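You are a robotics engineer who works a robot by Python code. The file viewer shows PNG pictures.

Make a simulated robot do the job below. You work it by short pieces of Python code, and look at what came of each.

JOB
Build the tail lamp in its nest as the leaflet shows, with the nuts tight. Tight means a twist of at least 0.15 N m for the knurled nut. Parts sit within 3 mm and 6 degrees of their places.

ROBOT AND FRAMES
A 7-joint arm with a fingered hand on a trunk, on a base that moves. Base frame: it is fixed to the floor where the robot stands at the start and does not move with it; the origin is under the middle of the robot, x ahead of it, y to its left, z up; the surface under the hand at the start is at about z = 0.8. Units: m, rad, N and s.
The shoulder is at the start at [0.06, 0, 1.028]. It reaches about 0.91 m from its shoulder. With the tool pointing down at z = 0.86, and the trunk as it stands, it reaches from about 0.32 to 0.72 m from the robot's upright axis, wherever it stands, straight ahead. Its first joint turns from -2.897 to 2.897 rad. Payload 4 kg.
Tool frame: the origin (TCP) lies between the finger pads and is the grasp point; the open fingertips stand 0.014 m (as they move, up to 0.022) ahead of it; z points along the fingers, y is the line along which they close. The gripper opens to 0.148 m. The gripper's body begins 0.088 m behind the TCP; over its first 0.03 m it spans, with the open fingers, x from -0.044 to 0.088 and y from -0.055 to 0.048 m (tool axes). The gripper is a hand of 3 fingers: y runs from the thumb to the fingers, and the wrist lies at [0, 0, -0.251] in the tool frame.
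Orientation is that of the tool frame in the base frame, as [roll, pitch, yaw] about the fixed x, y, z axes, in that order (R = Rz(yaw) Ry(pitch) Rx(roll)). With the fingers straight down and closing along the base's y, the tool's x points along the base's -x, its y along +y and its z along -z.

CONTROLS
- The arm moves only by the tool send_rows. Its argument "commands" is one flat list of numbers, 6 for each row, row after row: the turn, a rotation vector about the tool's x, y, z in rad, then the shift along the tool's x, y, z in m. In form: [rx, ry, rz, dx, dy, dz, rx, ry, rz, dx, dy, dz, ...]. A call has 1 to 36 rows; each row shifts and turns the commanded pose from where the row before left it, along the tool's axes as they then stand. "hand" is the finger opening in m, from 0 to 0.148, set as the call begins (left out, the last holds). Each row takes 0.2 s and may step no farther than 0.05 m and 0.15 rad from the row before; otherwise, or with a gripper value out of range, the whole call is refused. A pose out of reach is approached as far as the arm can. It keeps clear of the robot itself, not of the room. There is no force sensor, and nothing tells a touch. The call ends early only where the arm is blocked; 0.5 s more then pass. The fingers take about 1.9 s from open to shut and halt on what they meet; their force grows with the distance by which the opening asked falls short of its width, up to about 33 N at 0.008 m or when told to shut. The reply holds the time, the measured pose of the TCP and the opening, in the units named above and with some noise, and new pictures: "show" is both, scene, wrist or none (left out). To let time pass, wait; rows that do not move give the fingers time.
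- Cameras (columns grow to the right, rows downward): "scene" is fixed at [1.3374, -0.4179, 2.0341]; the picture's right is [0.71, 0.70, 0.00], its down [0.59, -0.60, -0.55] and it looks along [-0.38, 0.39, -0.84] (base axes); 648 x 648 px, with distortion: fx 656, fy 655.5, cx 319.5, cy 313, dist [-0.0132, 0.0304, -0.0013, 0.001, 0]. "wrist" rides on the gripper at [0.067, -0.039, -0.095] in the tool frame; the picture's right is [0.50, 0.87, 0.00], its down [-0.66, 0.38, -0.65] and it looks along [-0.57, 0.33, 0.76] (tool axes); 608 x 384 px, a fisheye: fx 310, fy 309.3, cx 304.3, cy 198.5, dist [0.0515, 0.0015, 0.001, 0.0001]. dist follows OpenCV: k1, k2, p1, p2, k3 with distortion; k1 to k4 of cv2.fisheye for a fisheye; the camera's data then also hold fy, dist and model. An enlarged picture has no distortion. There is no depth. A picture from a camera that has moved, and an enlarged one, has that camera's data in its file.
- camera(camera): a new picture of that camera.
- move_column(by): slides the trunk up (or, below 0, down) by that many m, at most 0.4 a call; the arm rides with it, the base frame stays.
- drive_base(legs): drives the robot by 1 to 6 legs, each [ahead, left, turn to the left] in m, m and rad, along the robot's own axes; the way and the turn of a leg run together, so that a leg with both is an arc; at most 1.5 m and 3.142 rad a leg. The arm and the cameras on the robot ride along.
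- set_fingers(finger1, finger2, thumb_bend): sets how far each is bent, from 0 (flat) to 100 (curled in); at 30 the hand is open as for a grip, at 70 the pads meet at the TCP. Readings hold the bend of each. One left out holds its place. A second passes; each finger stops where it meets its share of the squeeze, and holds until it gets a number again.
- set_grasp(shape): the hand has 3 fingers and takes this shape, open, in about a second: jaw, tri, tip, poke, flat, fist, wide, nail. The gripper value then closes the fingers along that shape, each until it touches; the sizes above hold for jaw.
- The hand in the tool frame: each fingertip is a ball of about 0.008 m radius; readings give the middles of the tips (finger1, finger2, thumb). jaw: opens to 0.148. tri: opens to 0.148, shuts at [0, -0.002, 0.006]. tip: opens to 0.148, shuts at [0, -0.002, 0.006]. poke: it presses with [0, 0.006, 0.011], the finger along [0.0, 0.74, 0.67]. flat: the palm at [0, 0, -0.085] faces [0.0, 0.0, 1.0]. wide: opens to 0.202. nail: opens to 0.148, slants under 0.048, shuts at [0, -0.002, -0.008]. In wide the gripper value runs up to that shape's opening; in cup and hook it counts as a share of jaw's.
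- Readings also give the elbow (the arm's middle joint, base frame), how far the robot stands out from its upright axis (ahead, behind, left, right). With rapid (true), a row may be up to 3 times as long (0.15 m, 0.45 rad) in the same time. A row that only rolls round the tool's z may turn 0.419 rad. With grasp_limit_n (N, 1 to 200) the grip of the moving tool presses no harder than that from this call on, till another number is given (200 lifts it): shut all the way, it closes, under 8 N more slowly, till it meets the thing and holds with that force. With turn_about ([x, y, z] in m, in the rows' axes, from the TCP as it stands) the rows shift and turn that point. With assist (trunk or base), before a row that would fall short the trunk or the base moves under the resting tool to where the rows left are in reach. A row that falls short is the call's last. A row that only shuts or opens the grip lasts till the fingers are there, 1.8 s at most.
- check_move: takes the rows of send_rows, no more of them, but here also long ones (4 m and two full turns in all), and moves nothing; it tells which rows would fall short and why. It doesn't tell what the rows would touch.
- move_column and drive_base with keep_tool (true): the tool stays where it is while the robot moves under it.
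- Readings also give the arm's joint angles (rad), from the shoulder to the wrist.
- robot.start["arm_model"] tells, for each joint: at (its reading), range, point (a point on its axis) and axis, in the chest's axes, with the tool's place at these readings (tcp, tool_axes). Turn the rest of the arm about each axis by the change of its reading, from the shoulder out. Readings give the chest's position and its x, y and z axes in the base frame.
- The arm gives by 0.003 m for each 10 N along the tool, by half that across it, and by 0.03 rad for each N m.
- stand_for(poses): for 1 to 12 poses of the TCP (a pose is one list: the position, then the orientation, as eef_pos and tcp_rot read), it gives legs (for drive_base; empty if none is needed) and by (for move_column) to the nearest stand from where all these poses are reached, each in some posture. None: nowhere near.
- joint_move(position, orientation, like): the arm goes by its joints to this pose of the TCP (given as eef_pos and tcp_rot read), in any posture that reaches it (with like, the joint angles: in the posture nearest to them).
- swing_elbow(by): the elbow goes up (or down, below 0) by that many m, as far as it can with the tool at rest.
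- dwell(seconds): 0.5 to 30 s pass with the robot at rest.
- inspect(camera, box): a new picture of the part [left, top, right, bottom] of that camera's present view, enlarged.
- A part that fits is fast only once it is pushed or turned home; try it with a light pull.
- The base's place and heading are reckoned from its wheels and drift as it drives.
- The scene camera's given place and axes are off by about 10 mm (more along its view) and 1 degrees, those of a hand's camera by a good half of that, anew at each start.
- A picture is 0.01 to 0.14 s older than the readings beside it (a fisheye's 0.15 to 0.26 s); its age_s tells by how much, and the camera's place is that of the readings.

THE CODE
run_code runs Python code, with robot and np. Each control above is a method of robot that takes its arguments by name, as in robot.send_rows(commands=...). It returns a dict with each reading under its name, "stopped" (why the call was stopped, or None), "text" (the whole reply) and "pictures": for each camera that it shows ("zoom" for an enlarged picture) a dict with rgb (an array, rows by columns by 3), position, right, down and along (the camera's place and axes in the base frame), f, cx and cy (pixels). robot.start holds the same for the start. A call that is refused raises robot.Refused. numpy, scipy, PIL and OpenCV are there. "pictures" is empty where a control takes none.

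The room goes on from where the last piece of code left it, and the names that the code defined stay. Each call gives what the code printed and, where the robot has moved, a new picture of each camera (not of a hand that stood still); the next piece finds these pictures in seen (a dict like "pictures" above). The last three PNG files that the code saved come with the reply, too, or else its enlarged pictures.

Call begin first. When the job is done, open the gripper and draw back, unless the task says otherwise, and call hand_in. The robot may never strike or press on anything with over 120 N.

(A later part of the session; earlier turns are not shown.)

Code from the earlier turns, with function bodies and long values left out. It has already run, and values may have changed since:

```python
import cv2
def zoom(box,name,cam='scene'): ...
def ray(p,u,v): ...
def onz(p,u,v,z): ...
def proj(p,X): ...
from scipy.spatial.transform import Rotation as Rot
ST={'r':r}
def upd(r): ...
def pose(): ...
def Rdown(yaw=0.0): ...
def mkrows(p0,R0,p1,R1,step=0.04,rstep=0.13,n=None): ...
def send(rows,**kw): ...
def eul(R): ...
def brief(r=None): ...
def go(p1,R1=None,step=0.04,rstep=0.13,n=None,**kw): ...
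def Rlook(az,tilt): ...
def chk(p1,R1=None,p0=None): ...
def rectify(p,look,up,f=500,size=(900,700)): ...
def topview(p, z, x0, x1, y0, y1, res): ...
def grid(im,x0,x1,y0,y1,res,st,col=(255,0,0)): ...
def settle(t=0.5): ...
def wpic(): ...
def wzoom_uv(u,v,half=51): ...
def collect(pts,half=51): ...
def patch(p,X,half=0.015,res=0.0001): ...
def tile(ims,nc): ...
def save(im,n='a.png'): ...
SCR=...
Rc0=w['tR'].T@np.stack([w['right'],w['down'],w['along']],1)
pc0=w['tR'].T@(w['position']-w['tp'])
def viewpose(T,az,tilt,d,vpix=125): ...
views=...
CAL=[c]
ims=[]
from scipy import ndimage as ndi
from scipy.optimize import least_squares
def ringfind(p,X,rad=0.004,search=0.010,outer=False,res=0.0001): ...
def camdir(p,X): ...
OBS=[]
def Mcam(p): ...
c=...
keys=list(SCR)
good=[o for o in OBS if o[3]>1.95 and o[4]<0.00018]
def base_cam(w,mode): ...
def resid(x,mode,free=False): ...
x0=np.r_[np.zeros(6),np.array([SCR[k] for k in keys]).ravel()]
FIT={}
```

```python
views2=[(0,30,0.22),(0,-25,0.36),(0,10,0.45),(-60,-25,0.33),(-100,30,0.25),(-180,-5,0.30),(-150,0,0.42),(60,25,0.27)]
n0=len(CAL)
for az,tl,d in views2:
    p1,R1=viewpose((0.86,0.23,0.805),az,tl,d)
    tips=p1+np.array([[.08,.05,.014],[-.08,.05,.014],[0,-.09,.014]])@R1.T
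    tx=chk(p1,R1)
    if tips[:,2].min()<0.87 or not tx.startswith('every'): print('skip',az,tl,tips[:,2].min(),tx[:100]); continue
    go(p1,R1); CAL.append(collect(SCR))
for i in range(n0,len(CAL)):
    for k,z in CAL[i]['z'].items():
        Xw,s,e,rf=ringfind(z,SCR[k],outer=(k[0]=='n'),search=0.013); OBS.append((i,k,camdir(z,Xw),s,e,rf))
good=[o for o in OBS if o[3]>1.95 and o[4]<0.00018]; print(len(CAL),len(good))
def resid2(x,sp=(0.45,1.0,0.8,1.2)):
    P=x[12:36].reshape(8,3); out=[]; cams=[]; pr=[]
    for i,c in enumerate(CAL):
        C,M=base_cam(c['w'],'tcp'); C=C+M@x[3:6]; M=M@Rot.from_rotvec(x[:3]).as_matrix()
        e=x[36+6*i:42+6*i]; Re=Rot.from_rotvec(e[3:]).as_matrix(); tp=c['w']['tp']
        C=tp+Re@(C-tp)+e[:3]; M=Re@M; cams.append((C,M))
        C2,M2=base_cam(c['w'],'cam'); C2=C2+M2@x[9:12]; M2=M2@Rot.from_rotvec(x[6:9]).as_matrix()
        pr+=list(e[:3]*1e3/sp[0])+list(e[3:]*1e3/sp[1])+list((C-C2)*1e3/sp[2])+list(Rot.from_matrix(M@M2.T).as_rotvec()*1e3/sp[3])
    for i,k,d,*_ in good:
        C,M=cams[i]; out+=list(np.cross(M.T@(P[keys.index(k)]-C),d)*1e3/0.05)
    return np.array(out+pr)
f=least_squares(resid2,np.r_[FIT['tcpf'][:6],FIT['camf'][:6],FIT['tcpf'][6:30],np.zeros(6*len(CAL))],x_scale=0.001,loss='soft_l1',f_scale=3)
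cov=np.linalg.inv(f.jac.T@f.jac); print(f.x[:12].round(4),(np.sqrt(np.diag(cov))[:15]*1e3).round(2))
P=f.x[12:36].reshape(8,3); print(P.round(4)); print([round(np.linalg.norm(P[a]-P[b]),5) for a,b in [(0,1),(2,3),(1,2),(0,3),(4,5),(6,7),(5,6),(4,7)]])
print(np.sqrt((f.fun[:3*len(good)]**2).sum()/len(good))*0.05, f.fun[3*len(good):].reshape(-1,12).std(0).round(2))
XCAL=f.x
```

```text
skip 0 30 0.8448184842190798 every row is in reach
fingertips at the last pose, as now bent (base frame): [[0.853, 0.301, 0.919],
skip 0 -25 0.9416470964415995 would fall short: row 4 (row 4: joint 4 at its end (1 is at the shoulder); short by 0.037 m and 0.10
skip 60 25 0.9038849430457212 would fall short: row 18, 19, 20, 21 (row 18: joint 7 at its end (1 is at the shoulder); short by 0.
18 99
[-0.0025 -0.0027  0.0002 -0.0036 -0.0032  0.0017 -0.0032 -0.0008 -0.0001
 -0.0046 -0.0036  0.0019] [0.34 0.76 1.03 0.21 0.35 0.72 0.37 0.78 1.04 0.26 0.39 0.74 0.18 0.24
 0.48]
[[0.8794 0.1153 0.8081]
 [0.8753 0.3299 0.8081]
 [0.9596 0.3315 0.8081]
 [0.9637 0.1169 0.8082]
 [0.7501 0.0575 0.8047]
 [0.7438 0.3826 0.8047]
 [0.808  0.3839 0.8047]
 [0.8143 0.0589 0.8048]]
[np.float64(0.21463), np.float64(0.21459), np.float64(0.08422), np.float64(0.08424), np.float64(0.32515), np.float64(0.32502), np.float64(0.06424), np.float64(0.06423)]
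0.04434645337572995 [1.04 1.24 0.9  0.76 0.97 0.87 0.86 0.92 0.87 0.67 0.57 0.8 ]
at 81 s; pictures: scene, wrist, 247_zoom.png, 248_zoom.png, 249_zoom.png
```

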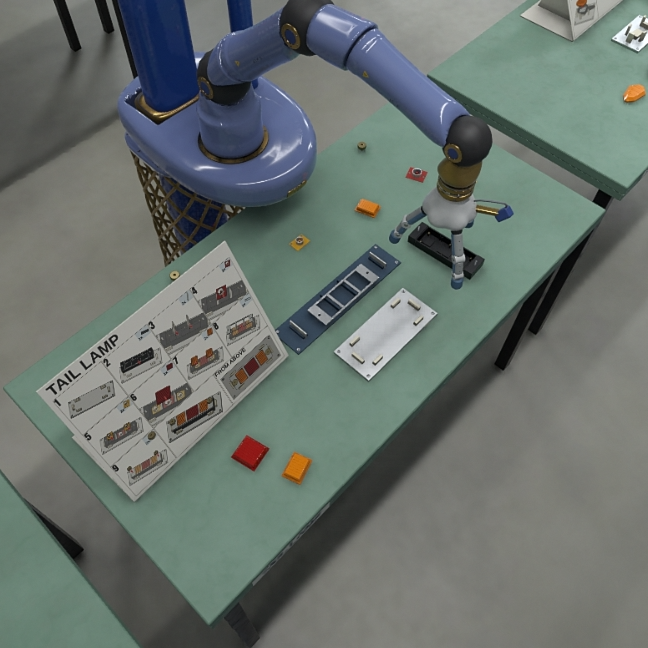

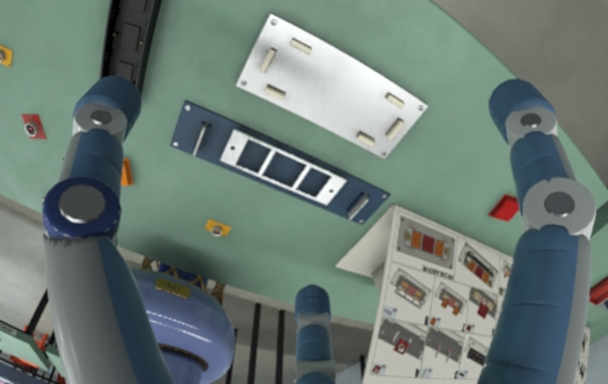

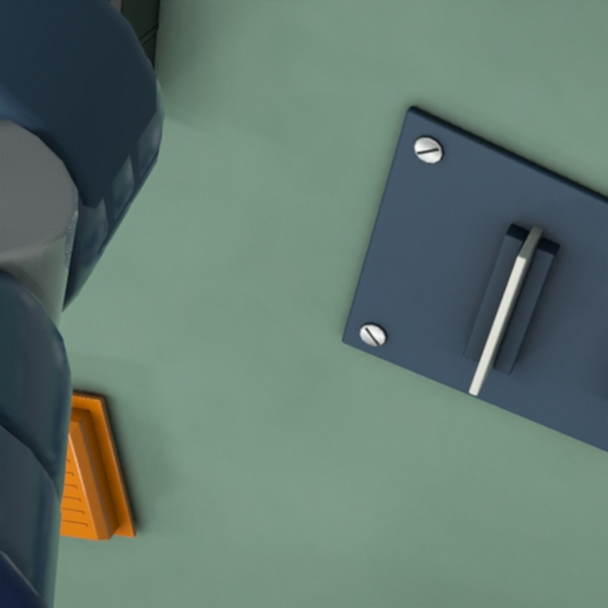

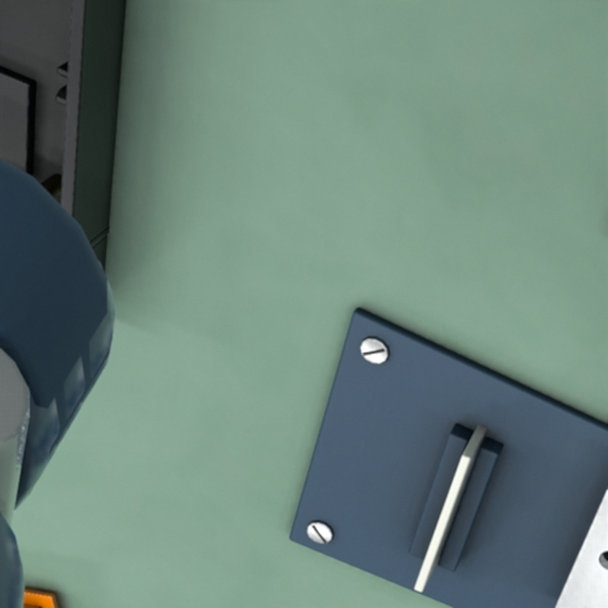

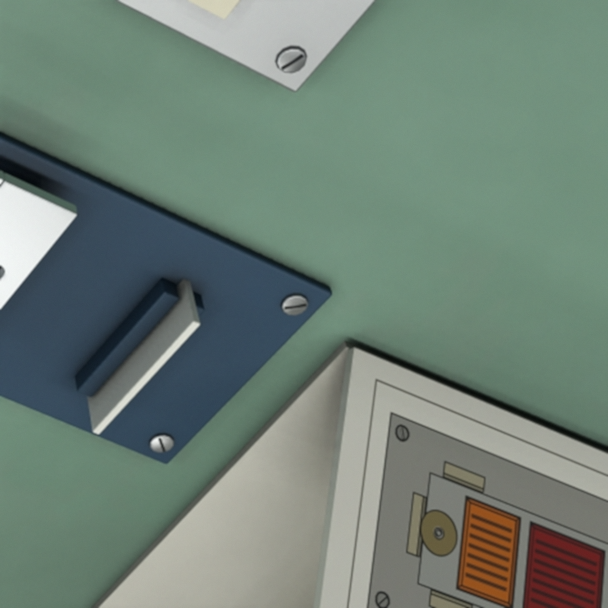

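```python
def Rz(a): return Rot.from_euler('z',a).as_matrix()
Pw=XCAL[12:36].reshape(8,3)
dv=(Pw[1]-Pw[0])+(Pw[2]-Pw[3]); ang=np.arctan2(-dv[0],dv[1]); O0=np.r_[Pw[:4].mean(0)[:2],0]
FR={'O':O0.copy(),'a':ang}   # nest frame in the (reckoned) base frame
LM={k:Rz(-ang)@(Pw[i]-O0) for i,k in enumerate(keys)}; print(O0,ang,{k:v.round(4) for k,v in LM.items()})
Rc=Rot.from_matrix(Rc0).as_matrix()@Rot.from_rotvec(XCAL[:3]).as_matrix(); pc=pc0+Rc0@XCAL[3:6]
dR2=Rot.from_rotvec(XCAL[6:9]).as_matrix(); dp2=XCAL[9:12]; print(pc,Rc)
def toN(X): return Rz(-FR['a'])@(np.array(X,float)-FR['O'])
def toB(X): return Rz(FR['a'])@np.array(X,float)+FR['O']
def pose():
    r=ST['r']; return toN(r['eef_pos']),Rz(-FR['a'])@Rot.from_euler('xyz',r['tcp_rot']).as_matrix()
def setcam(p,C,M):
    p['position']=C.copy(); p['right'],p['down'],p['along']=M[:,0].copy(),M[:,1].copy(),M[:,2].copy(); return p
class Shot:
    def __init__(s,wait=0.5):
        if wait: settle(wait)
        s.w=robot.camera(camera='wrist')['pictures']['wrist']; s.z={}; s.r=ST['r']
        tp,tR=pose(); s.rp,s.rR=tp,tR
        M2=Rz(-FR['a'])@Mcam(s.w); C2=toN(s.w['position'])+M2@dp2; M2=M2@dR2
        R2=M2@Rc.T; p2=C2-R2@pc
        s.p0=0.72*tp+0.28*p2; s.R0=Rot.from_rotvec(0.45*Rot.from_matrix(R2@tR.T).as_rotvec()).as_matrix()@tR
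        s.set(s.p0,s.R0); s.obs=[]
    def set(s,p,R):
        s.p,s.R=p,R
        for q in [s.w]+list(s.z.values()): setcam(q,p+R@pc,R@Rc)
    def zuv(s,k,u,v,half=51):
        half=int(half); hv=min(half,191)
        u=int(round(np.clip(u,half,608-half))); v=int(round(np.clip(v,hv,384-hv)))
        z=robot.inspect(camera='wrist',box=[u-half,v-hv,u+half,v+hv])['pictures']['zoom']
        s.z[k]=setcam(z,s.p+s.R@pc,s.R@Rc); return z
    def zoom(s,k,X,size=None):
        u,v=proj(s.w,X)[0]; d=np.linalg.norm(np.array(X)-s.w['position'])
        return s.zuv(k,u,v,51 if size is None else max(51,size/2/d*330))
    def visible(s,X,m=10):
        u,v=proj(s.w,X)[0]; return m<u<608-m and m<v<384-m
    def locate(s,ks=None,search=0.004,sp=0.0006,sr=0.0012,verbose=True):
        for k in (ks or keys):
            if not s.visible(LM[k]): continue
            z=None
            for zz in s.z.values():
                u,v=proj(zz,LM[k])[0]; mg=(search+0.006)*zz['f']/np.linalg.norm(LM[k]-zz['position'])*1.3
                if mg<u<zz['rgb'].shape[1]-mg and mg<v<zz['rgb'].shape[0]-mg and zz['f']>900: z=zz;break
            if z is None: z=s.zoom(k,LM[k])
            Xw,sc,e,rf=ringfind(z,LM[k],outer=(k[0]=='n'),search=search)
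            if sc>1.8 and e<0.0002 and abs(rf-0.004)<0.0004: s.obs.append((k,LM[k],camdir(z,Xw)))
        return s.solve(sp,sr,verbose)
    def solve(s,sp=0.0006,sr=0.0012,verbose=True):
        def res(x):
            p=s.p0+x[:3]; R=Rot.from_rotvec(x[3:]).as_matrix()@s.R0; C=p+R@pc; M=R@Rc
            return np.concatenate([np.cross(M.T@(X-C),d)/0.00006 for k,X,d in s.obs]+[x[:3]/sp,x[3:]/sr])
        f=least_squares(res,np.zeros(6),x_scale=0.001,loss='soft_l1',f_scale=2.5)
        s.set(s.p0+f.x[:3],Rot.from_rotvec(f.x[3:]).as_matrix()@s.R0)
        if verbose: print('loc',[o[0] for o in s.obs],'rms %.2f'%(np.sqrt((f.fun[:-6]**2).sum()/max(1,len(s.obs)))*0.06),'corr',(f.x*1e3).round(1))
        return s
def rvec(R,R0): return Rot.from_matrix(R@R0.T).as_rotvec()
Rn=Rdown(np.radians(-30))
go([-0.06,0,1.0],Rn); go([-0.07,0,0.92],Rn)
NK=['n1','n2','n3','n4']
for d in [(0,0,0),(0.0005,0,0),(0.0005,0,0),(0.0005,0,0),(-0.0005,0,0),(-0.0005,0,0),(0,0.0005,0),(0,0.0005,0),(0,-0.0005,0),(0,0,-0.001),(0,0,-0.001),(0,0,-0.005)]:
    send([[0,0,0]+list(Rn.T@np.array(d))]); s=Shot().locate(NK,verbose=False)
    print(np.array(d)*1e3,'vis',(s.p*1e3).round(2),(rvec(s.R,Rn)*1e3).round(1),'read',(s.rp*1e3).round(1),(rvec(s.rR,Rn)*1e3).round(1))
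save(s.w['rgb'])
```

```text
[0.91949635 0.22337265 0.        ] 0.01908770458532489 {'n1': array([-0.0421, -0.1073,  0.8081]), 'n2': array([-0.0421,  0.1073,  0.8081]), 'n3': array([0.0421, 0.1073, 0.8081]), 'n4': array([ 0.0421, -0.1073,  0.8082]), 'r1': array([-0.1726, -0.1626,  0.8047]), 'r2': array([-0.1726,  0.1625,  0.8047]), 'r3': array([-0.1084,  0.1626,  0.8047]), 'r4': array([-0.1083, -0.1624,  0.8048])}
[ 0.06674748 -0.04421509 -0.09050662] [[ 4.99314959e-01 -6.53775545e-01 -5.68561438e-01]
 [ 8.66420506e-01  3.76981090e-01  3.27415280e-01]
 [ 2.80807960e-04 -6.56096636e-01  7.54676835e-01]]
[0. 0. 0.] vis [-7.075e+01  2.000e-02  9.212e+02] [-8.5  0.6 -0.1] read [-7.040e+01  3.000e-01  9.215e+02] [-5.5 -0.3 -1.1]
[0.5 0.  0. ] vis [-7.0090e+01 -3.0000e-01  9.2088e+02] [-8.4  0.8 -0.2] read [-7.100e+01  5.000e-01  9.213e+02] [-5.5 -0.3 -1.1]
[0.5 0.  0. ] vis [-7.000e+01 -2.500e-01  9.207e+02] [-8.4  0.9 -0.2] read [-7.100e+01  5.000e-01  9.213e+02] [-5.5 -0.3 -1.1]
[0.5 0.  0. ] vis [-6.8900e+01 -2.4000e-01  9.2049e+02] [-8.2  0.7  0. ] read [-6.900e+01 -3.000e-01  9.212e+02] [-5.5 -0.3 -1.1]
[-0.5  0.   0. ] vis [-6.8900e+01 -2.6000e-01  9.2047e+02] [-8.1  0.7  0.1] read [-6.900e+01 -3.000e-01  9.212e+02] [-5.5 -0.3 -1.1]
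[-0.5  0.   0. ] vis [-7.0240e+01 -2.1000e-01  9.2033e+02] [-8.1  0.9 -0.2] read [-70.5  -1.  921.5] [-5.5 -0.3 -1.1]
[0.  0.5 0. ] vis [-7.0200e+01 -2.0000e-01  9.2032e+02] [-8.   0.9 -0.1] read [-70.5  -1.  921.5] [-5.5 -0.3 -1.1]
[0.  0.5 0. ] vis [-6.9420e+01  6.1000e-01  9.2001e+02] [-8.4  0.5 -0.2] read [-69.4   1.  920.3] [-5.5 -0.3 -1.1]
[ 0.  -0.5  0. ] vis [-6.9420e+01  6.1000e-01  9.2003e+02] [-8.3  0.5 -0.2] read [-69.3   1.  920.3] [-5.5 -0.3 -1.1]
[ 0.  0. -1.] vis [-6.9410e+01  6.1000e-01  9.2002e+02] [-8.4  0.5 -0.2] read [-69.3   1.  920.3] [-5.5 -0.3 -1.1]
[ 0.  0. -1.] vis [-6.9690e+01  2.5000e-01  9.1804e+02] [-8.2  1.  -0.1] read [-6.970e+01 -1.000e-01  9.183e+02] [-5.5 -0.3 -1.1]
[ 0.  0. -5.] vis [-7.0150e+01  5.9000e-01  9.1313e+02] [-7.6  0.5  0.2] read [-6.910e+01  8.000e-01  9.135e+02] [-5.5 -0.3 -1.1]
at 97 s; pictures: scene, wrist, a.png
```

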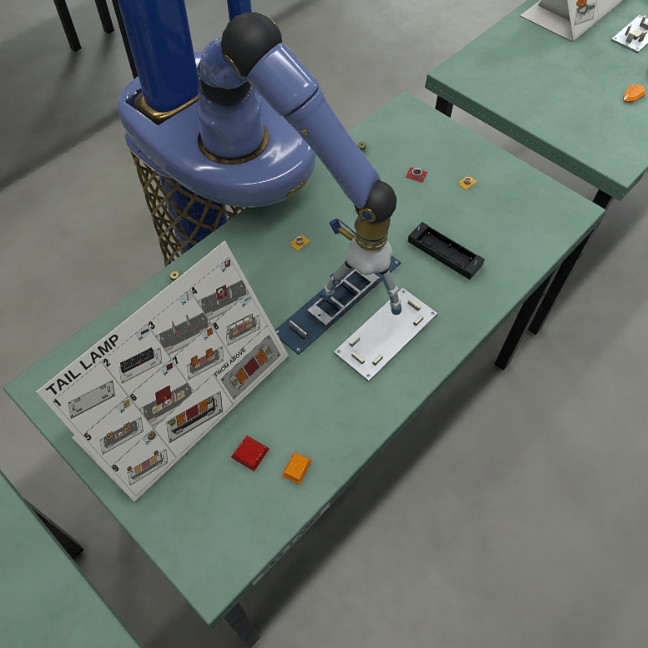

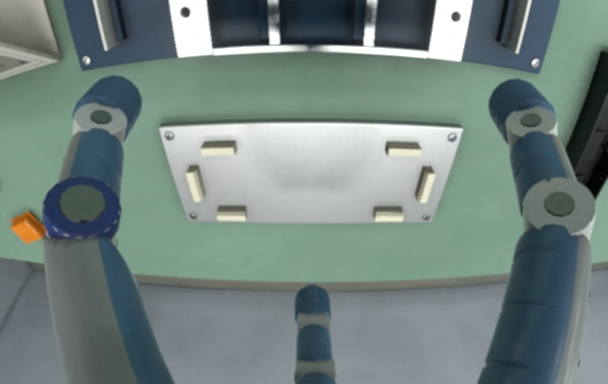

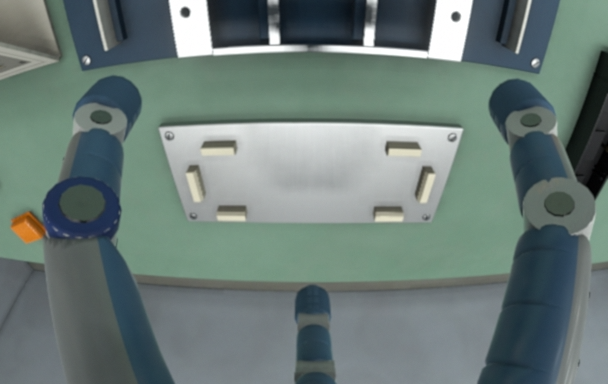

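```python
np.set_printoptions(suppress=True,linewidth=160)
CMD={}
def sync(): CMD['p'],CMD['R']=pose()
def jm(p,R,like=None):
    kw=dict(position=[float(x) for x in toB(p)],orientation=eul(Rz(FR['a'])@R))
    if like is not None: kw['like']=like
    upd(robot.joint_move(**kw)); CMD['p'],CMD['R']=np.array(p,float),R.copy()
def go(p1=None,R1=None,step=0.04,rstep=0.13,n=None,**kw):
    if R1 is None: R1=CMD['R']
    p1=CMD['p'].copy() if p1 is None else np.array(p1,float)
    r=send(mkrows(CMD['p'],CMD['R'],p1,R1,step,rstep,n),**kw)
    CMD['p'],CMD['R']=p1,R1.copy()
    p,R=pose()
    if r['stopped'] or np.linalg.norm(p-p1)>0.004 or np.linalg.norm(rvec(R,R1))>0.03: print('OFF',((p-p1)*1e3).round(1),(rvec(R,R1)*1e3).round(0),r['stopped'])
    return r
def rel(d,dr=(0,0,0),**kw): return go(CMD['p']+np.array(d,float),Rot.from_rotvec(dr).as_matrix()@CMD['R'],**kw)
def chk(p1,R1=None):
    if R1 is None: R1=CMD['R']
    rows=mkrows(CMD['p'],CMD['R'],np.array(p1,float),R1)
    return robot.check_move(commands=[float(x) for row in rows[:36] for x in row])['text']
def st():
    p,R=pose(); r=ST['r']; print('t',r['t'],'p',(p*1e3).round(1),'err',((p-CMD['p'])*1e3).round(1),(rvec(R,CMD['R'])*1e3).round(0),'w',r['gripper_width'],'q',r['joint angles'],'chest',r['chest position'][2])
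sync(); go([-0.06,0.05,1.0]); jm([-0.06,0.15,1.0],Rn,like=ST['r']['joint angles']); st()
HT=np.array([-0.04,0.272,0.81])
HS=[]
for az,tl,d in [(0,20,0.26),(70,15,0.24),(-90,15,0.24)]:
    p1,R1=viewpose(HT,az,tl,d,vpix=120); print(p1)
    go(p1,R1); st(); s=Shot().locate(['n2','n3','r2','r3','n1']); 
    for i,dx in enumerate([-0.06,0,0.06]): s.zoom('h%d'%i,HT+[dx,0,0],0.105)
    HS.append(s)
def mosaic(s,z,x0,x1,y0,y1,res,ks=None):
    out=topview(s.w,z,x0,x1,y0,y1,res)
    for k,q in sorted(s.z.items(),key=lambda kv:kv[1]['f']):
        if ks and k not in ks: continue
        t=topview(q,z,x0,x1,y0,y1,res); q2=dict(q); m=np.zeros_like(q['rgb']); m[3:-3,3:-3]=255; q2['rgb']=m
        m=topview(q2,z,x0,x1,y0,y1,res)[...,0]>250; out[m]=t[m]
    return out
b=(-0.145,0.06,0.225,0.32,0.0002)
save(tile([grid(mosaic(s,0.826,*b),*b,0.01) for s in HS],3))
```

```text
t 99.4 p [-59.5 148.9 999.1] err [ 0.5 -1.1 -0.9] [-1. -4. -1.] w 0.1479 q [0.225, 0.602, 0.602, 1.723, -0.414, 0.942, -0.522] chest 1.1524
[-0.0270155   0.27281054  0.95323538]
t 101.0 p [-26.9 273.5 953. ] err [ 0.1  0.7 -0.2] [-3.  1. -2.] w 0.1479 q [-0.145, 1.131, 0.564, 0.906, -0.349, 1.524, -0.496] chest 1.1524
loc ['n3'] rms 0.01 corr [-0.6  0.5 -0.6  0.6  0.5 -0.2]
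[-0.03929777  0.27641502  0.93421355]
t 103.9 p [-39.8 277.8 934.7] err [-0.5  1.4  0.5] [3. 1. 6.] w 0.1479 q [-0.161, 1.042, 0.682, 1.22, -0.747, 1.346, -1.375] chest 1.1535
loc [] rms 0.00 corr [0. 0. 0. 0. 0. 0.]
[-0.03914986  0.26761106  0.93421355]
t 109.2 p [-38.5 266.9 933.8] err [ 0.6 -0.7 -0.4] [-3. -3.  2.] w 0.1479 q [-0.098, 0.759, 0.304, 1.607, 0.061, 0.721, 0.768] chest 1.1524
loc ['n3'] rms 0.01 corr [-0.7  0.3 -0.5  0.5  0.5 -0.3]
at 110 s; pictures: scene, wrist, a.png
```

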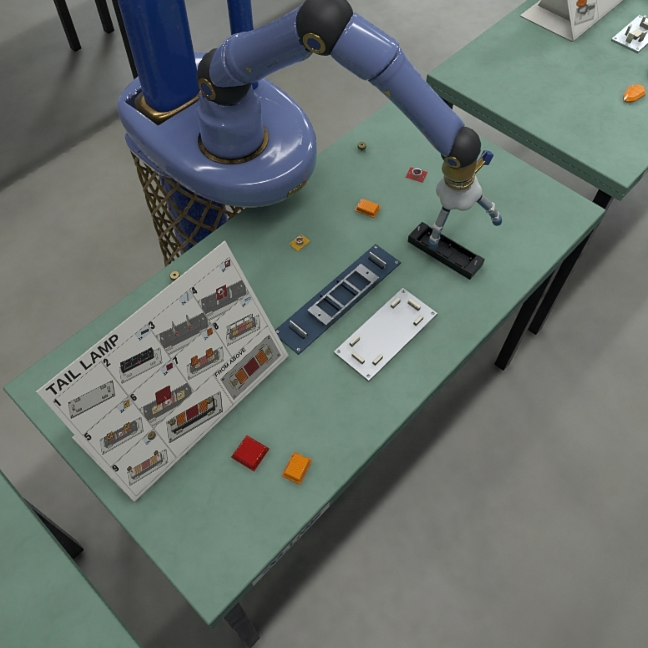

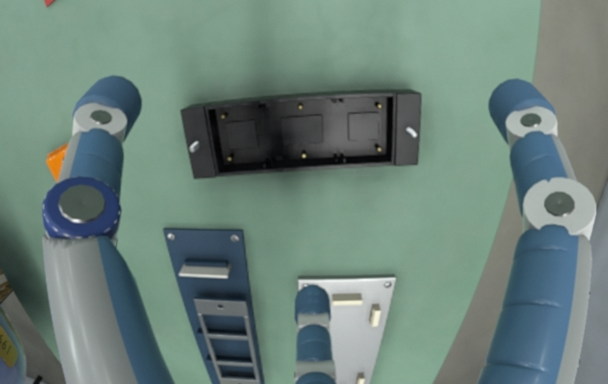

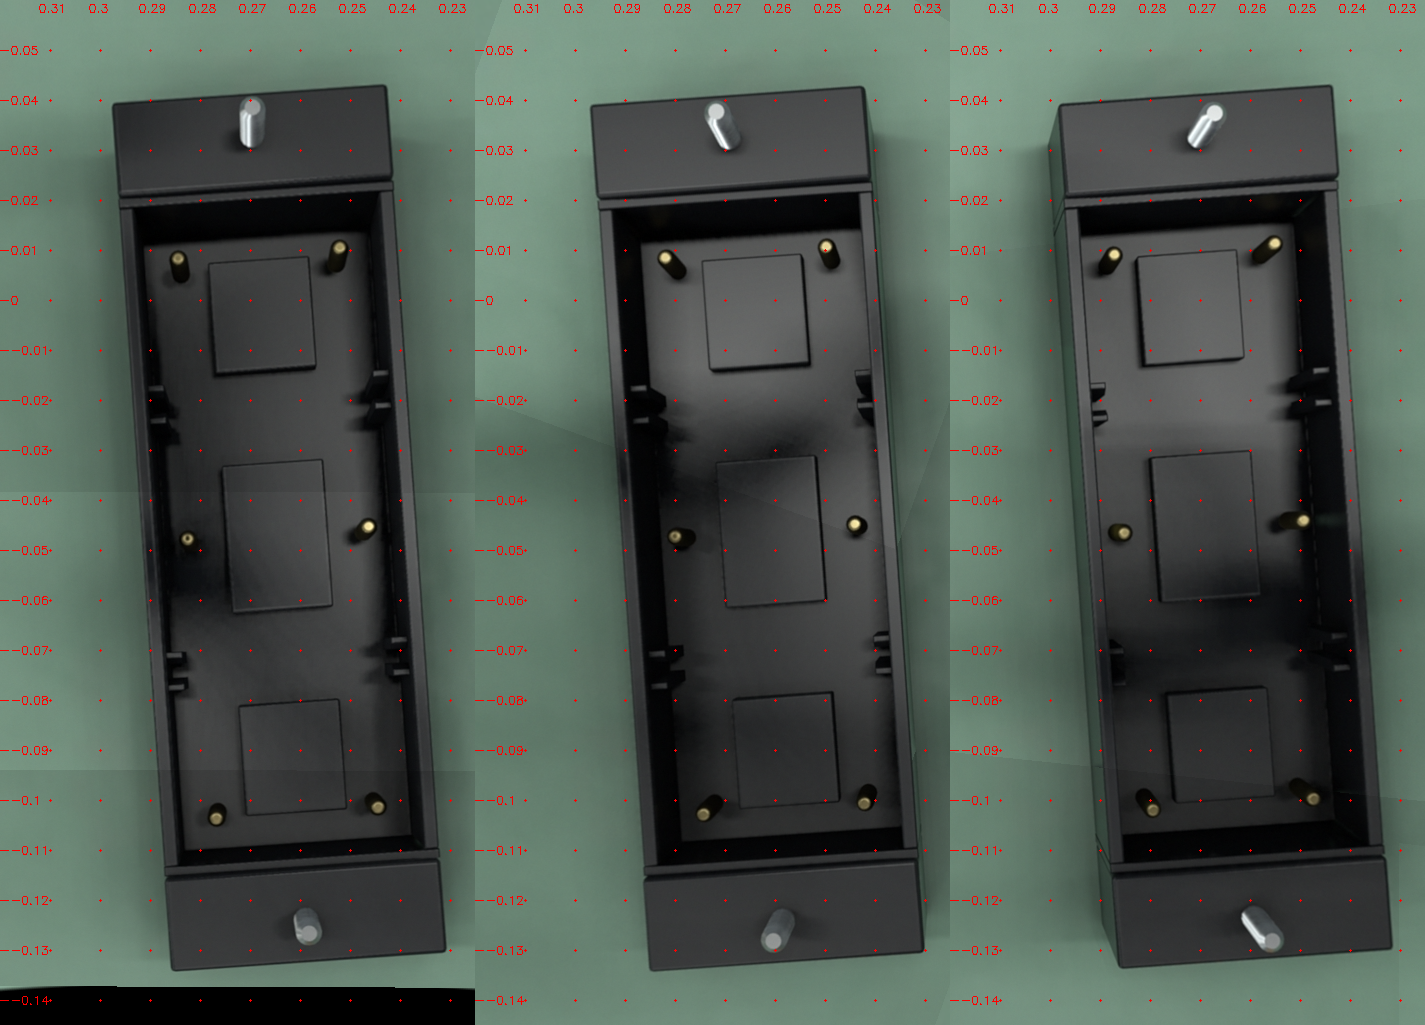

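```python
def tri(rays):
    A=np.zeros((3,3)); bb=np.zeros(3)
    for o,d in rays: Pm=np.eye(3)-np.outer(d,d); A+=Pm; bb+=Pm@o
    X=np.linalg.solve(A,bb); return X,max(np.linalg.norm(np.cross(X-o,d)) for o,d in rays)
def trim(shots,z,b,pix,tw=None):
    tw=tw or len(np.arange(b[3],b[2],-b[4])); rays=[]
    for uv in pix:
        if uv is None: continue
        i=int(uv[0]//tw); X=np.array([b[1]-uv[1]*b[4],b[3]-(uv[0]-tw*i)*b[4],z]); o=shots[i].w['position']; d=X-o; rays.append((o,d/np.linalg.norm(d)))
    return tri(rays)
F=dict(TL=[(112,104),(590,106),(1058,105)],TR=[(386,85),(864,87),(1333,85)],BL=[(171,971),(650,971),(1118,968)],BR=[(446,951),(924,951),(1393,948)],
s1=[(253,107),(716,111),(1214,113)],s2=[(309,933),(773,941),(1272,941)],A=[(178,258),(665,258),(1114,254)],B=[(340,247),(826,246),(1275,243)],C=[(188,539),(675,537),(1124,533)],D=[(369,526),(855,524),(1303,520)],
E=[(216,818),(703,814),(1153,810)],F=[(378,806),(864,803),(1313,799)],pTL=[(222,466),(716,463),(1150,458)],pBR=[(332,605),(826,600),(1260,594)],qTL=[(208,264),(702,261),(1138,257)],qBR=[(315,367),(810,363),(1244,358)],
fl=[(144,241),(641,238)],iTL=[(133,208),(612,210),(1078,208)],iTR=[(379,191),(859,192),(1325,191)],rib1=[(379,374),(862,373),(1321,371)],rib2=[(381,406),(864,405),(1323,403)])
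G={k:trim(HS,0.826,b,v) for k,v in F.items()}
hc=np.mean([G[k][0] for k in ['TL','TR','BL','BR']],0); dd=G['TL'][0]+G['TR'][0]-G['BL'][0]-G['BR'][0]; ha=np.arctan2(dd[1],dd[0]); print(hc,np.degrees(ha))
for k,(X,e) in G.items(): print(k,((Rz(-ha)@(X-np.r_[hc[:2],0]))*1e3).round(1),round(e*1e3,2))
s=HS[2]
for k in ['r2','r3']: print(ringfind(s.z[k],LM[k],search=0.004))
save(tile([patch(s.z[k],LM[k]) for k in ['r2','r3']],2))
```

```text
[-0.04543066  0.26417017  0.82309545] 3.9620090213648482
TL [ 87.8  27.8 823. ] 0.3
TR [ 87.8 -27.8 823.3] 0.25
BL [-88.   27.9 822.8] 0.27
BR [-87.6 -27.9 823.3] 0.25
s1 [ 79.3  -0.1 836.1] 0.29
s2 [-79.1   0.  836.4] 0.27
A [ 58.9  17.  813.7] 0.32
B [ 59.  -17.1 813.7] 0.22
C [ -0.1  19.  813.7] 0.28
D [  0.1 -19.2 813.2] 0.28
E [-58.9  17.1 814.1] 0.22
F [-58.9 -17.  813.8] 0.29
pTL [ 15.8  10.9 806. ] 0.38
pBR [-15.7 -11.  805.8] 0.35
qTL [ 59.6  10.8 806.9] 0.2
qBR [ 36.1 -11.  805.8] 0.27
fl [ 66.6  24.5 803.6] 0.22
iTL [ 66.9  25.1 822. ] 0.3
iTR [ 66.9 -25.2 822.1] 0.27
rib1 [ 30.7 -23.1 818.6] 0.19
rib2 [ 24.1 -23.  818.6] 0.19
(array([-0.17217888,  0.16256586,  0.80469019]), np.float32(2.206943), np.float64(3.110945111403698e-05), np.float64(0.003462354911400688))
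(array([-0.10815064,  0.1625388 ,  0.80470886]), np.float32(2.4310055), np.float64(3.7065254436521804e-05), np.float64(0.0034572973440352797))
at 110 s; pictures: a.png
```

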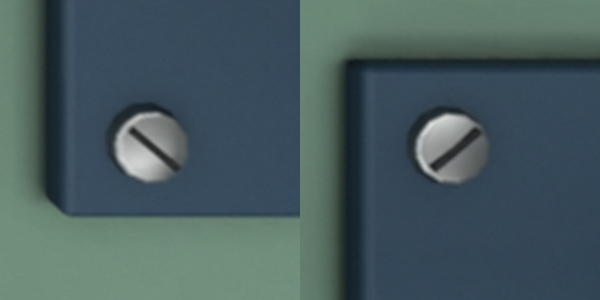

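```python
def _locate(s,ks=None,search=0.004,sp=0.0006,sr=0.0012,verbose=True):
    for k in (ks or keys):
        if not s.visible(LM[k]) or any(o[0]==k for o in s.obs): continue
        z=None
        for zz in s.z.values():
            u,v=proj(zz,LM[k])[0]; mg=(search+0.005)*zz['f']/np.linalg.norm(LM[k]-zz['position'])*1.3
            if mg<u<zz['rgb'].shape[1]-mg and mg<v<zz['rgb'].shape[0]-mg and zz['f']>900: z=zz;break
        if z is None: z=s.zoom(k,LM[k])
        Xw,sc,e,rf=ringfind(z,LM[k],outer=(k[0]=='n'),search=search)
        if sc>1.8 and e<0.0002 and abs(rf-(0.004 if k[0]=='n' else 0.0036))<0.00045: s.obs.append((k,LM[k],camdir(z,Xw)))
    return s.solve(sp,sr,verbose)
Shot.locate=_locate
RS=[]
for T,az,tl,d in [((-0.07,0.03,0.81),-90,15,0.28),((-0.07,0.0,0.81),-170,15,0.28),((-0.09,0,0.81),0,12,0.28)]:
    p1,R1=viewpose(T,az,tl,d,vpix=125); print(p1)
    go(p1+[0,0,0.0],R1); st(); s=Shot()
    for i,X in enumerate([(-0.14,-0.137,0.815),(-0.14,-0.05,0.815),(-0.14,0.05,0.815),(-0.14,0.137,0.815),(0,-0.075,0.81),(0,0.075,0.81)]):
        if s.visible(X): s.zoom('h%d'%i,X,0.11)
    s.locate(); RS.append(s)
b=(-0.185,0.055,-0.175,0.175,0.00025)
for i,s in enumerate(RS): save(grid(mosaic(s,0.82,*b),*b,0.02),'abc'[i]+'.png')
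```

```text
[-0.06923033  0.03790614  0.9725057 ]
t 111.4 p [-68.7  36.7 973.3] err [ 0.5 -1.2  0.8] [-0. -3.  2.] w 0.1479 q [0.428, 0.59, 0.347, 1.789, 0.093, 0.833, 0.304] chest 1.1536
loc ['n1', 'n2', 'n3', 'n4', 'r1', 'r4'] rms 0.03 corr [-0.2 -0.5 -0.1  0.2  0.8  0.2]
[-0.06208032  0.00061491  0.9725057 ]
t 114.6 p [-61.4  -0.7 972.8] err [ 0.7 -1.3  0.3] [ 1. -2. -1.] w 0.1479 q [0.066, 0.436, -0.094, 2.028, 0.298, 0.447, 1.499] chest 1.1536
loc ['n1', 'n2', 'n4', 'r1', 'r2', 'r3', 'r4'] rms 0.04 corr [-0.2  0.8 -0.2  0.4  0.  -1.1]
[-0.10640001  0.00076956  0.97186924]
t 120.1 p [-105.     0.5  972.7] err [ 1.4 -0.2  0.8] [2. 1. 3.] w 0.1479 q [0.541, 0.667, 0.602, 1.738, -0.412, 1.089, -0.838] chest 1.1523
loc ['n1', 'n2', 'n3', 'n4', 'r1', 'r2', 'r3'] rms 0.04 corr [-0.  -0.1 -0.1 -0.9  1.  -0.4]
at 121 s; pictures: scene, wrist, a.png, b.png, c.png
```

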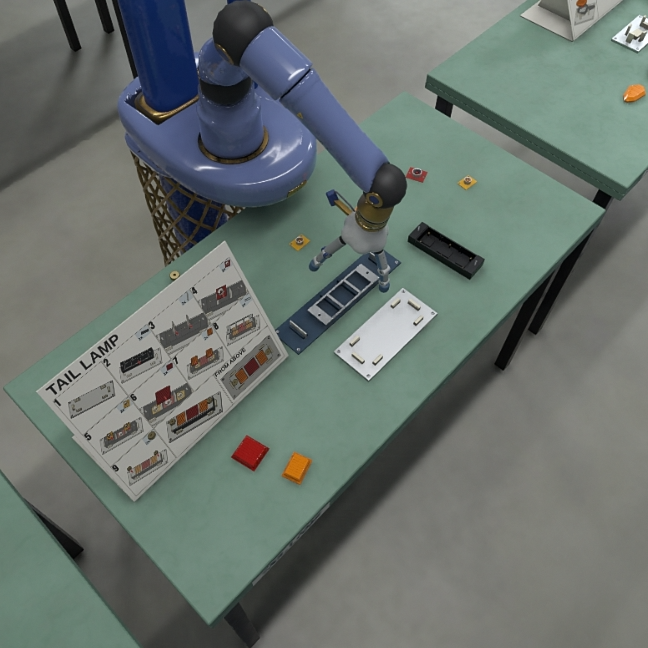

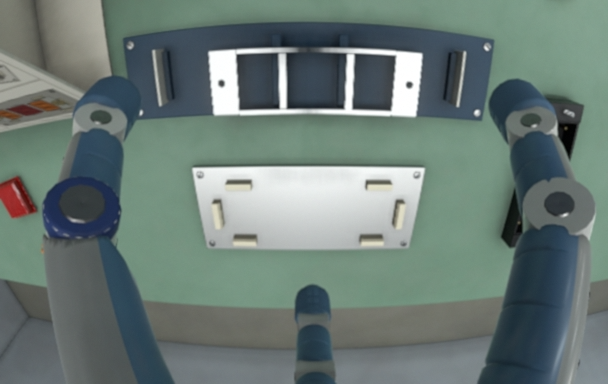

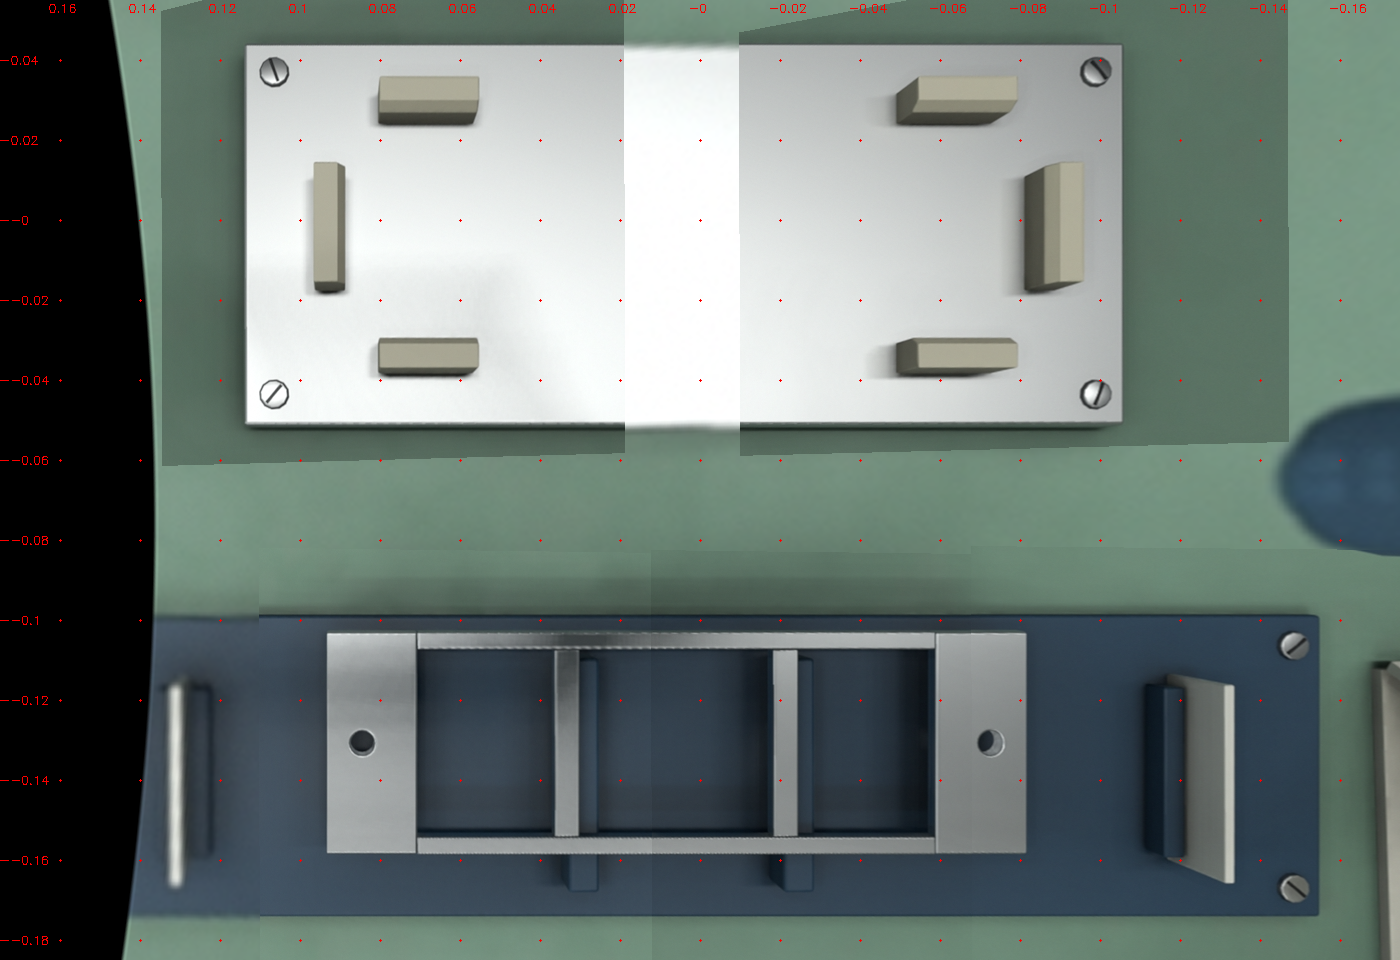

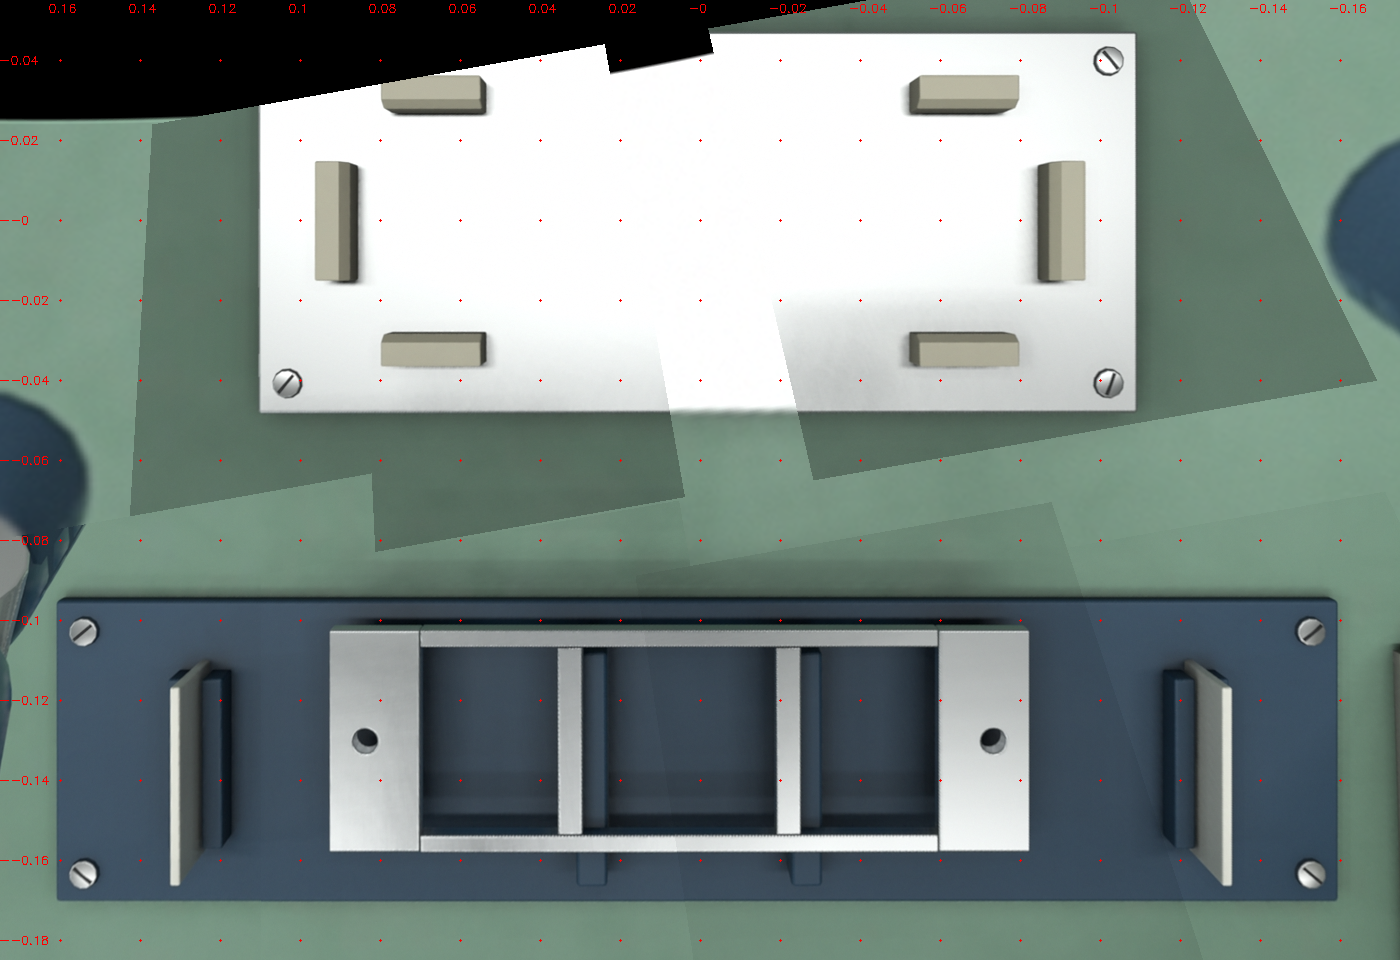

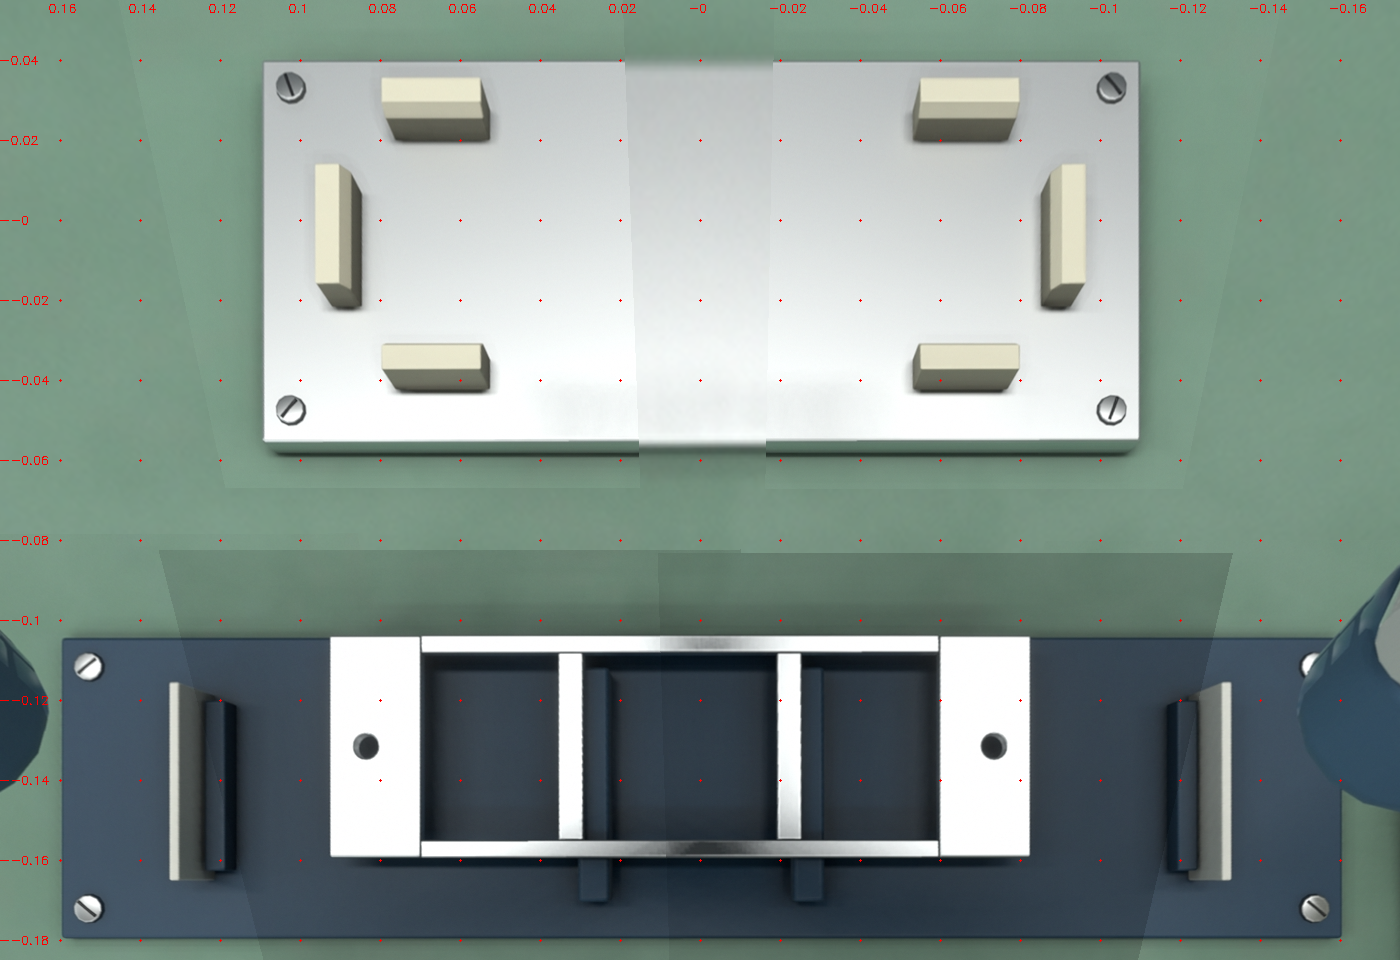

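```python
def trim2(shots,z,b,pix):
    rays=[]
    for s,uv in zip(shots,pix):
        if uv is None: continue
        X=np.array([b[1]-uv[1]*b[4],b[3]-uv[0]*b[4],z]); o=s.w['position']; d=X-o; rays.append((o,d/np.linalg.norm(d)))
    return tri(rays)
F=dict(d2a=[(1229,685),(1227,688),(1226,684)],d2b=[(1229,882),(1227,884),(1226,880)],d1a=[(176,685),(175,688),(174,684)],d1b=[(176,886),(175,884),(174,880)],d2bot=[(1168,674),(1186,661),None],
hold=[(1183,687),(1194,679),(1197,702)],bTL=[(327,633),(330,631),(331,637)],bTR=[(1026,633),(1029,631),(1030,637)],bBL=[(327,853),(330,851),(331,856)],bBR=[(1026,853),(1029,851),(1030,856)],
h1=[(362,743),(365,741),(366,746)],h2=[(991,743),(993,741),(994,746)],bwin=[(417,650),(420,647),(421,653)],bbar=[(579,650),(582,648),(583,653)],bbar2=[(555,650),(558,648),(559,653)],
no=[(1017,77),(1019,76),(1019,78)],ni=[(1017,99),(1019,99),(1019,101)],nc=[(1012,112),(1017,109),(1016,118)],nb=[(897,124),(909,113),(913,140)],eo=[(1083,163),(1085,162),(1085,165)],ei=[(1060,163),(1062,162),(1062,165)],eb=[(1024,291),(1038,282),(1041,308)],
plate=[(1122,422),(1135,410),(1138,439)],rack=[(1319,915),(1337,899),(1341,937)],bar=[(798,890),(806,884),(808,900)])
for k,v in F.items():
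    X,e=trim2(RS,0.82,b,v); print(k,(X*1e3).round(1),round(e*1e3,2))
TIPS={}
for sh in ['nail','tip','tri','jaw']:
    upd(robot.set_grasp(shape=sh)); TIPS[sh]=[]
    for wd in [0.10,0.07,0.056,0.04,0.03,0.02,0.01,0.0]:
        r=send([[0]*6]*4,hand=wd); TIPS[sh].append((wd,r['gripper_width'],r['bend'],r['fingertips']))
        print(sh,wd,r['gripper_width'],r['bend'],(np.array(r['fingertips'])*1e3).round(1).tolist())
save(RS[0].w['rgb'][:8,:8])
```

```text
d2a [-116.2 -130.8  821.7] 0.22
d2b [-164.9 -130.7  821.7] 0.09
d1a [-116.2  130.7  821.5] 0.23
d1b [-165.3  130.6  821.8] 0.56
d2bot [-116.  -129.3  804.7] 0.19
hold [-118.7 -128.9  809.9] 0.25
bTL [-103.6   93.3  817.4] 0.07
bTR [-103.6  -83.2  817.4] 0.08
bBL [-159.    93.2  817.7] 0.09
bBR [-159.   -83.1  817.7] 0.1
h1 [-131.3   84.4  817.7] 0.09
h2 [-131.2  -74.   817.9] 0.06
bwin [-107.7   70.5  817.4] 0.09
bbar [-107.8   29.6  817.7] 0.09
bbar2 [-107.8   35.7  817.7] 0.09
no [ 36.2 -80.  819. ] 0.1
ni [ 30.5 -80.  819. ] 0.17
nc [ 28.3 -80.3 816.4] 0.26
nb [ 28.4 -55.4 808.3] 0.14
eo [ 14.7 -96.7 818.7] 0.08
ei [ 14.7 -91.  818.7] 0.08
eb [-15.5 -88.8 808.3] 0.31
plate [ -49.4 -114.7  807.5] 0.13
rack [-180.2 -170.6  803. ] 0.07
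bar [-170.1  -27.6  813. ] 0.1
nail 0.1 0.0986 [43.0, 43.0, 44.0] [[49.5, 29.4, 5.8], [-49.8, 28.6, 5.9], [0.0, -58.1, 6.4]]
nail 0.07 0.0698 [51.0, 51.0, 49.0] [[37.5, 22.7, 4.7], [-37.4, 22.3, 4.8], [-0.4, -43.2, 4.9]]
nail 0.056 0.0543 [57.0, 57.0, 48.0] [[31.6, 18.1, -4.0], [-31.5, 18.2, -3.1], [-0.4, -36.0, -4.0]]
nail 0.04 0.0399 [64.0, 64.0, 53.0] [[24.6, 13.9, -8.2], [-24.5, 13.6, -8.2], [0.1, -28.0, -8.4]]
nail 0.03 0.0289 [67.0, 67.0, 55.0] [[19.3, 10.8, -7.8], [-19.4, 11.2, -8.1], [0.4, -22.8, -8.4]]
nail 0.02 0.0189 [70.0, 70.0, 58.0] [[14.4, 9.3, -7.1], [-14.1, 8.9, -8.7], [-0.2, -17.8, -8.1]]
nail 0.01 0.01 [72.0, 72.0, 61.0] [[10.9, 6.2, -7.8], [-11.2, 5.0, -8.1], [-0.1, -12.7, -8.0]]
nail 0.0 0.0 [75.0, 75.0, 83.0] [[5.6, 3.7, -8.2], [-4.7, 4.5, -8.0], [0.2, -5.2, -8.4]]
tip 0.1 0.1005 [43.0, 43.0, 43.0] [[50.0, 29.2, 6.1], [-50.3, 28.5, 6.4], [0.0, -57.5, 6.6]]
tip 0.07 0.0688 [51.0, 51.0, 51.0] [[37.2, 19.9, 5.9], [-37.5, 22.5, 6.0], [-0.3, -42.7, 6.5]]
tip 0.056 0.0563 [55.0, 55.0, 55.0] [[30.8, 18.1, 5.2], [-31.2, 17.7, 6.5], [0.0, -35.9, 6.5]]
tip 0.04 0.041 [59.0, 60.0, 59.0] [[23.9, 14.0, 6.5], [-23.6, 14.0, 5.2], [-0.4, -28.4, 6.3]]
tip 0.03 0.0304 [62.0, 62.0, 62.0] [[19.5, 10.8, 6.2], [-19.1, 12.3, 5.6], [-0.3, -23.4, 6.2]]
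tip 0.02 0.0205 [65.0, 65.0, 65.0] [[14.9, 7.5, 6.5], [-14.9, 8.8, 4.5], [-0.6, -16.7, 5.7]]
tip 0.01 0.0105 [67.0, 67.0, 67.0] [[11.0, 6.3, 6.2], [-11.2, 7.0, 5.9], [0.0, -12.4, 5.5]]
tip 0.0 0.0002 [71.0, 71.0, 70.0] [[4.2, 4.1, 5.7], [-4.9, 3.5, 5.6], [0.3, -4.8, 5.0]]
tri 0.1 0.0992 [43.0, 43.0, 44.0] [[49.9, 29.0, 5.9], [-50.0, 29.0, 5.6], [0.2, -57.9, 6.1]]
tri 0.07 0.0694 [51.0, 51.0, 51.0] [[37.1, 20.6, 5.7], [-36.8, 21.0, 5.8], [-0.4, -43.1, 5.9]]
tri 0.056 0.0559 [55.0, 55.0, 55.0] [[31.0, 17.6, 6.1], [-31.0, 18.0, 5.3], [1.2, -36.2, 5.5]]
tri 0.04 0.0405 [60.0, 60.0, 59.0] [[24.2, 13.5, 6.1], [-23.6, 14.0, 6.3], [-0.5, -28.7, 5.8]]
tri 0.03 0.0292 [62.0, 62.0, 62.0] [[20.1, 11.3, 5.7], [-19.6, 11.0, 6.2], [-0.2, -23.1, 6.0]]
tri 0.02 0.0194 [65.0, 65.0, 65.0] [[14.3, 9.0, 5.9], [-15.1, 8.2, 6.1], [0.5, -18.0, 5.5]]
tri 0.01 0.0103 [68.0, 67.0, 68.0] [[11.4, 5.7, 6.3], [-11.2, 7.0, 5.6], [-0.1, -13.1, 5.7]]
tri 0.0 0.0003 [71.0, 71.0, 70.0] [[4.8, 4.2, 6.5], [-5.4, 4.5, 4.8], [-0.1, -4.4, 5.6]]
jaw 0.1 0.0982 [43.0, 43.0, 44.0] [[50.1, 29.2, 6.7], [-49.3, 29.2, 5.9], [0.3, -57.8, 6.2]]
jaw 0.07 0.0695 [51.0, 51.0, 51.0] [[37.2, 22.0, 6.3], [-37.3, 21.1, 6.3], [-0.2, -42.6, 5.8]]
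jaw 0.056 0.0554 [55.0, 55.0, 55.0] [[31.0, 17.8, 5.9], [-31.2, 17.7, 5.7], [0.2, -36.1, 6.4]]
jaw 0.04 0.0393 [59.0, 59.0, 59.0] [[24.2, 13.7, 5.9], [-23.1, 13.7, 5.4], [0.4, -28.3, 5.9]]
jaw 0.03 0.0307 [62.0, 62.0, 62.0] [[18.8, 11.7, 5.3], [-20.0, 11.3, 6.6], [0.0, -22.9, 6.5]]
jaw 0.02 0.0199 [65.0, 65.0, 65.0] [[14.6, 8.8, 5.5], [-15.0, 8.7, 6.0], [-0.5, -16.6, 6.2]]
jaw 0.01 0.0109 [68.0, 68.0, 67.0] [[11.8, 6.7, 6.2], [-10.5, 5.8, 4.6], [-0.5, -12.9, 5.7]]
jaw 0.0 0.0 [71.0, 71.0, 70.0] [[4.6, 4.5, 5.7], [-5.4, 4.1, 6.3], [0.0, -4.8, 4.9]]
at 173 s; pictures: scene, wrist, a.png
```

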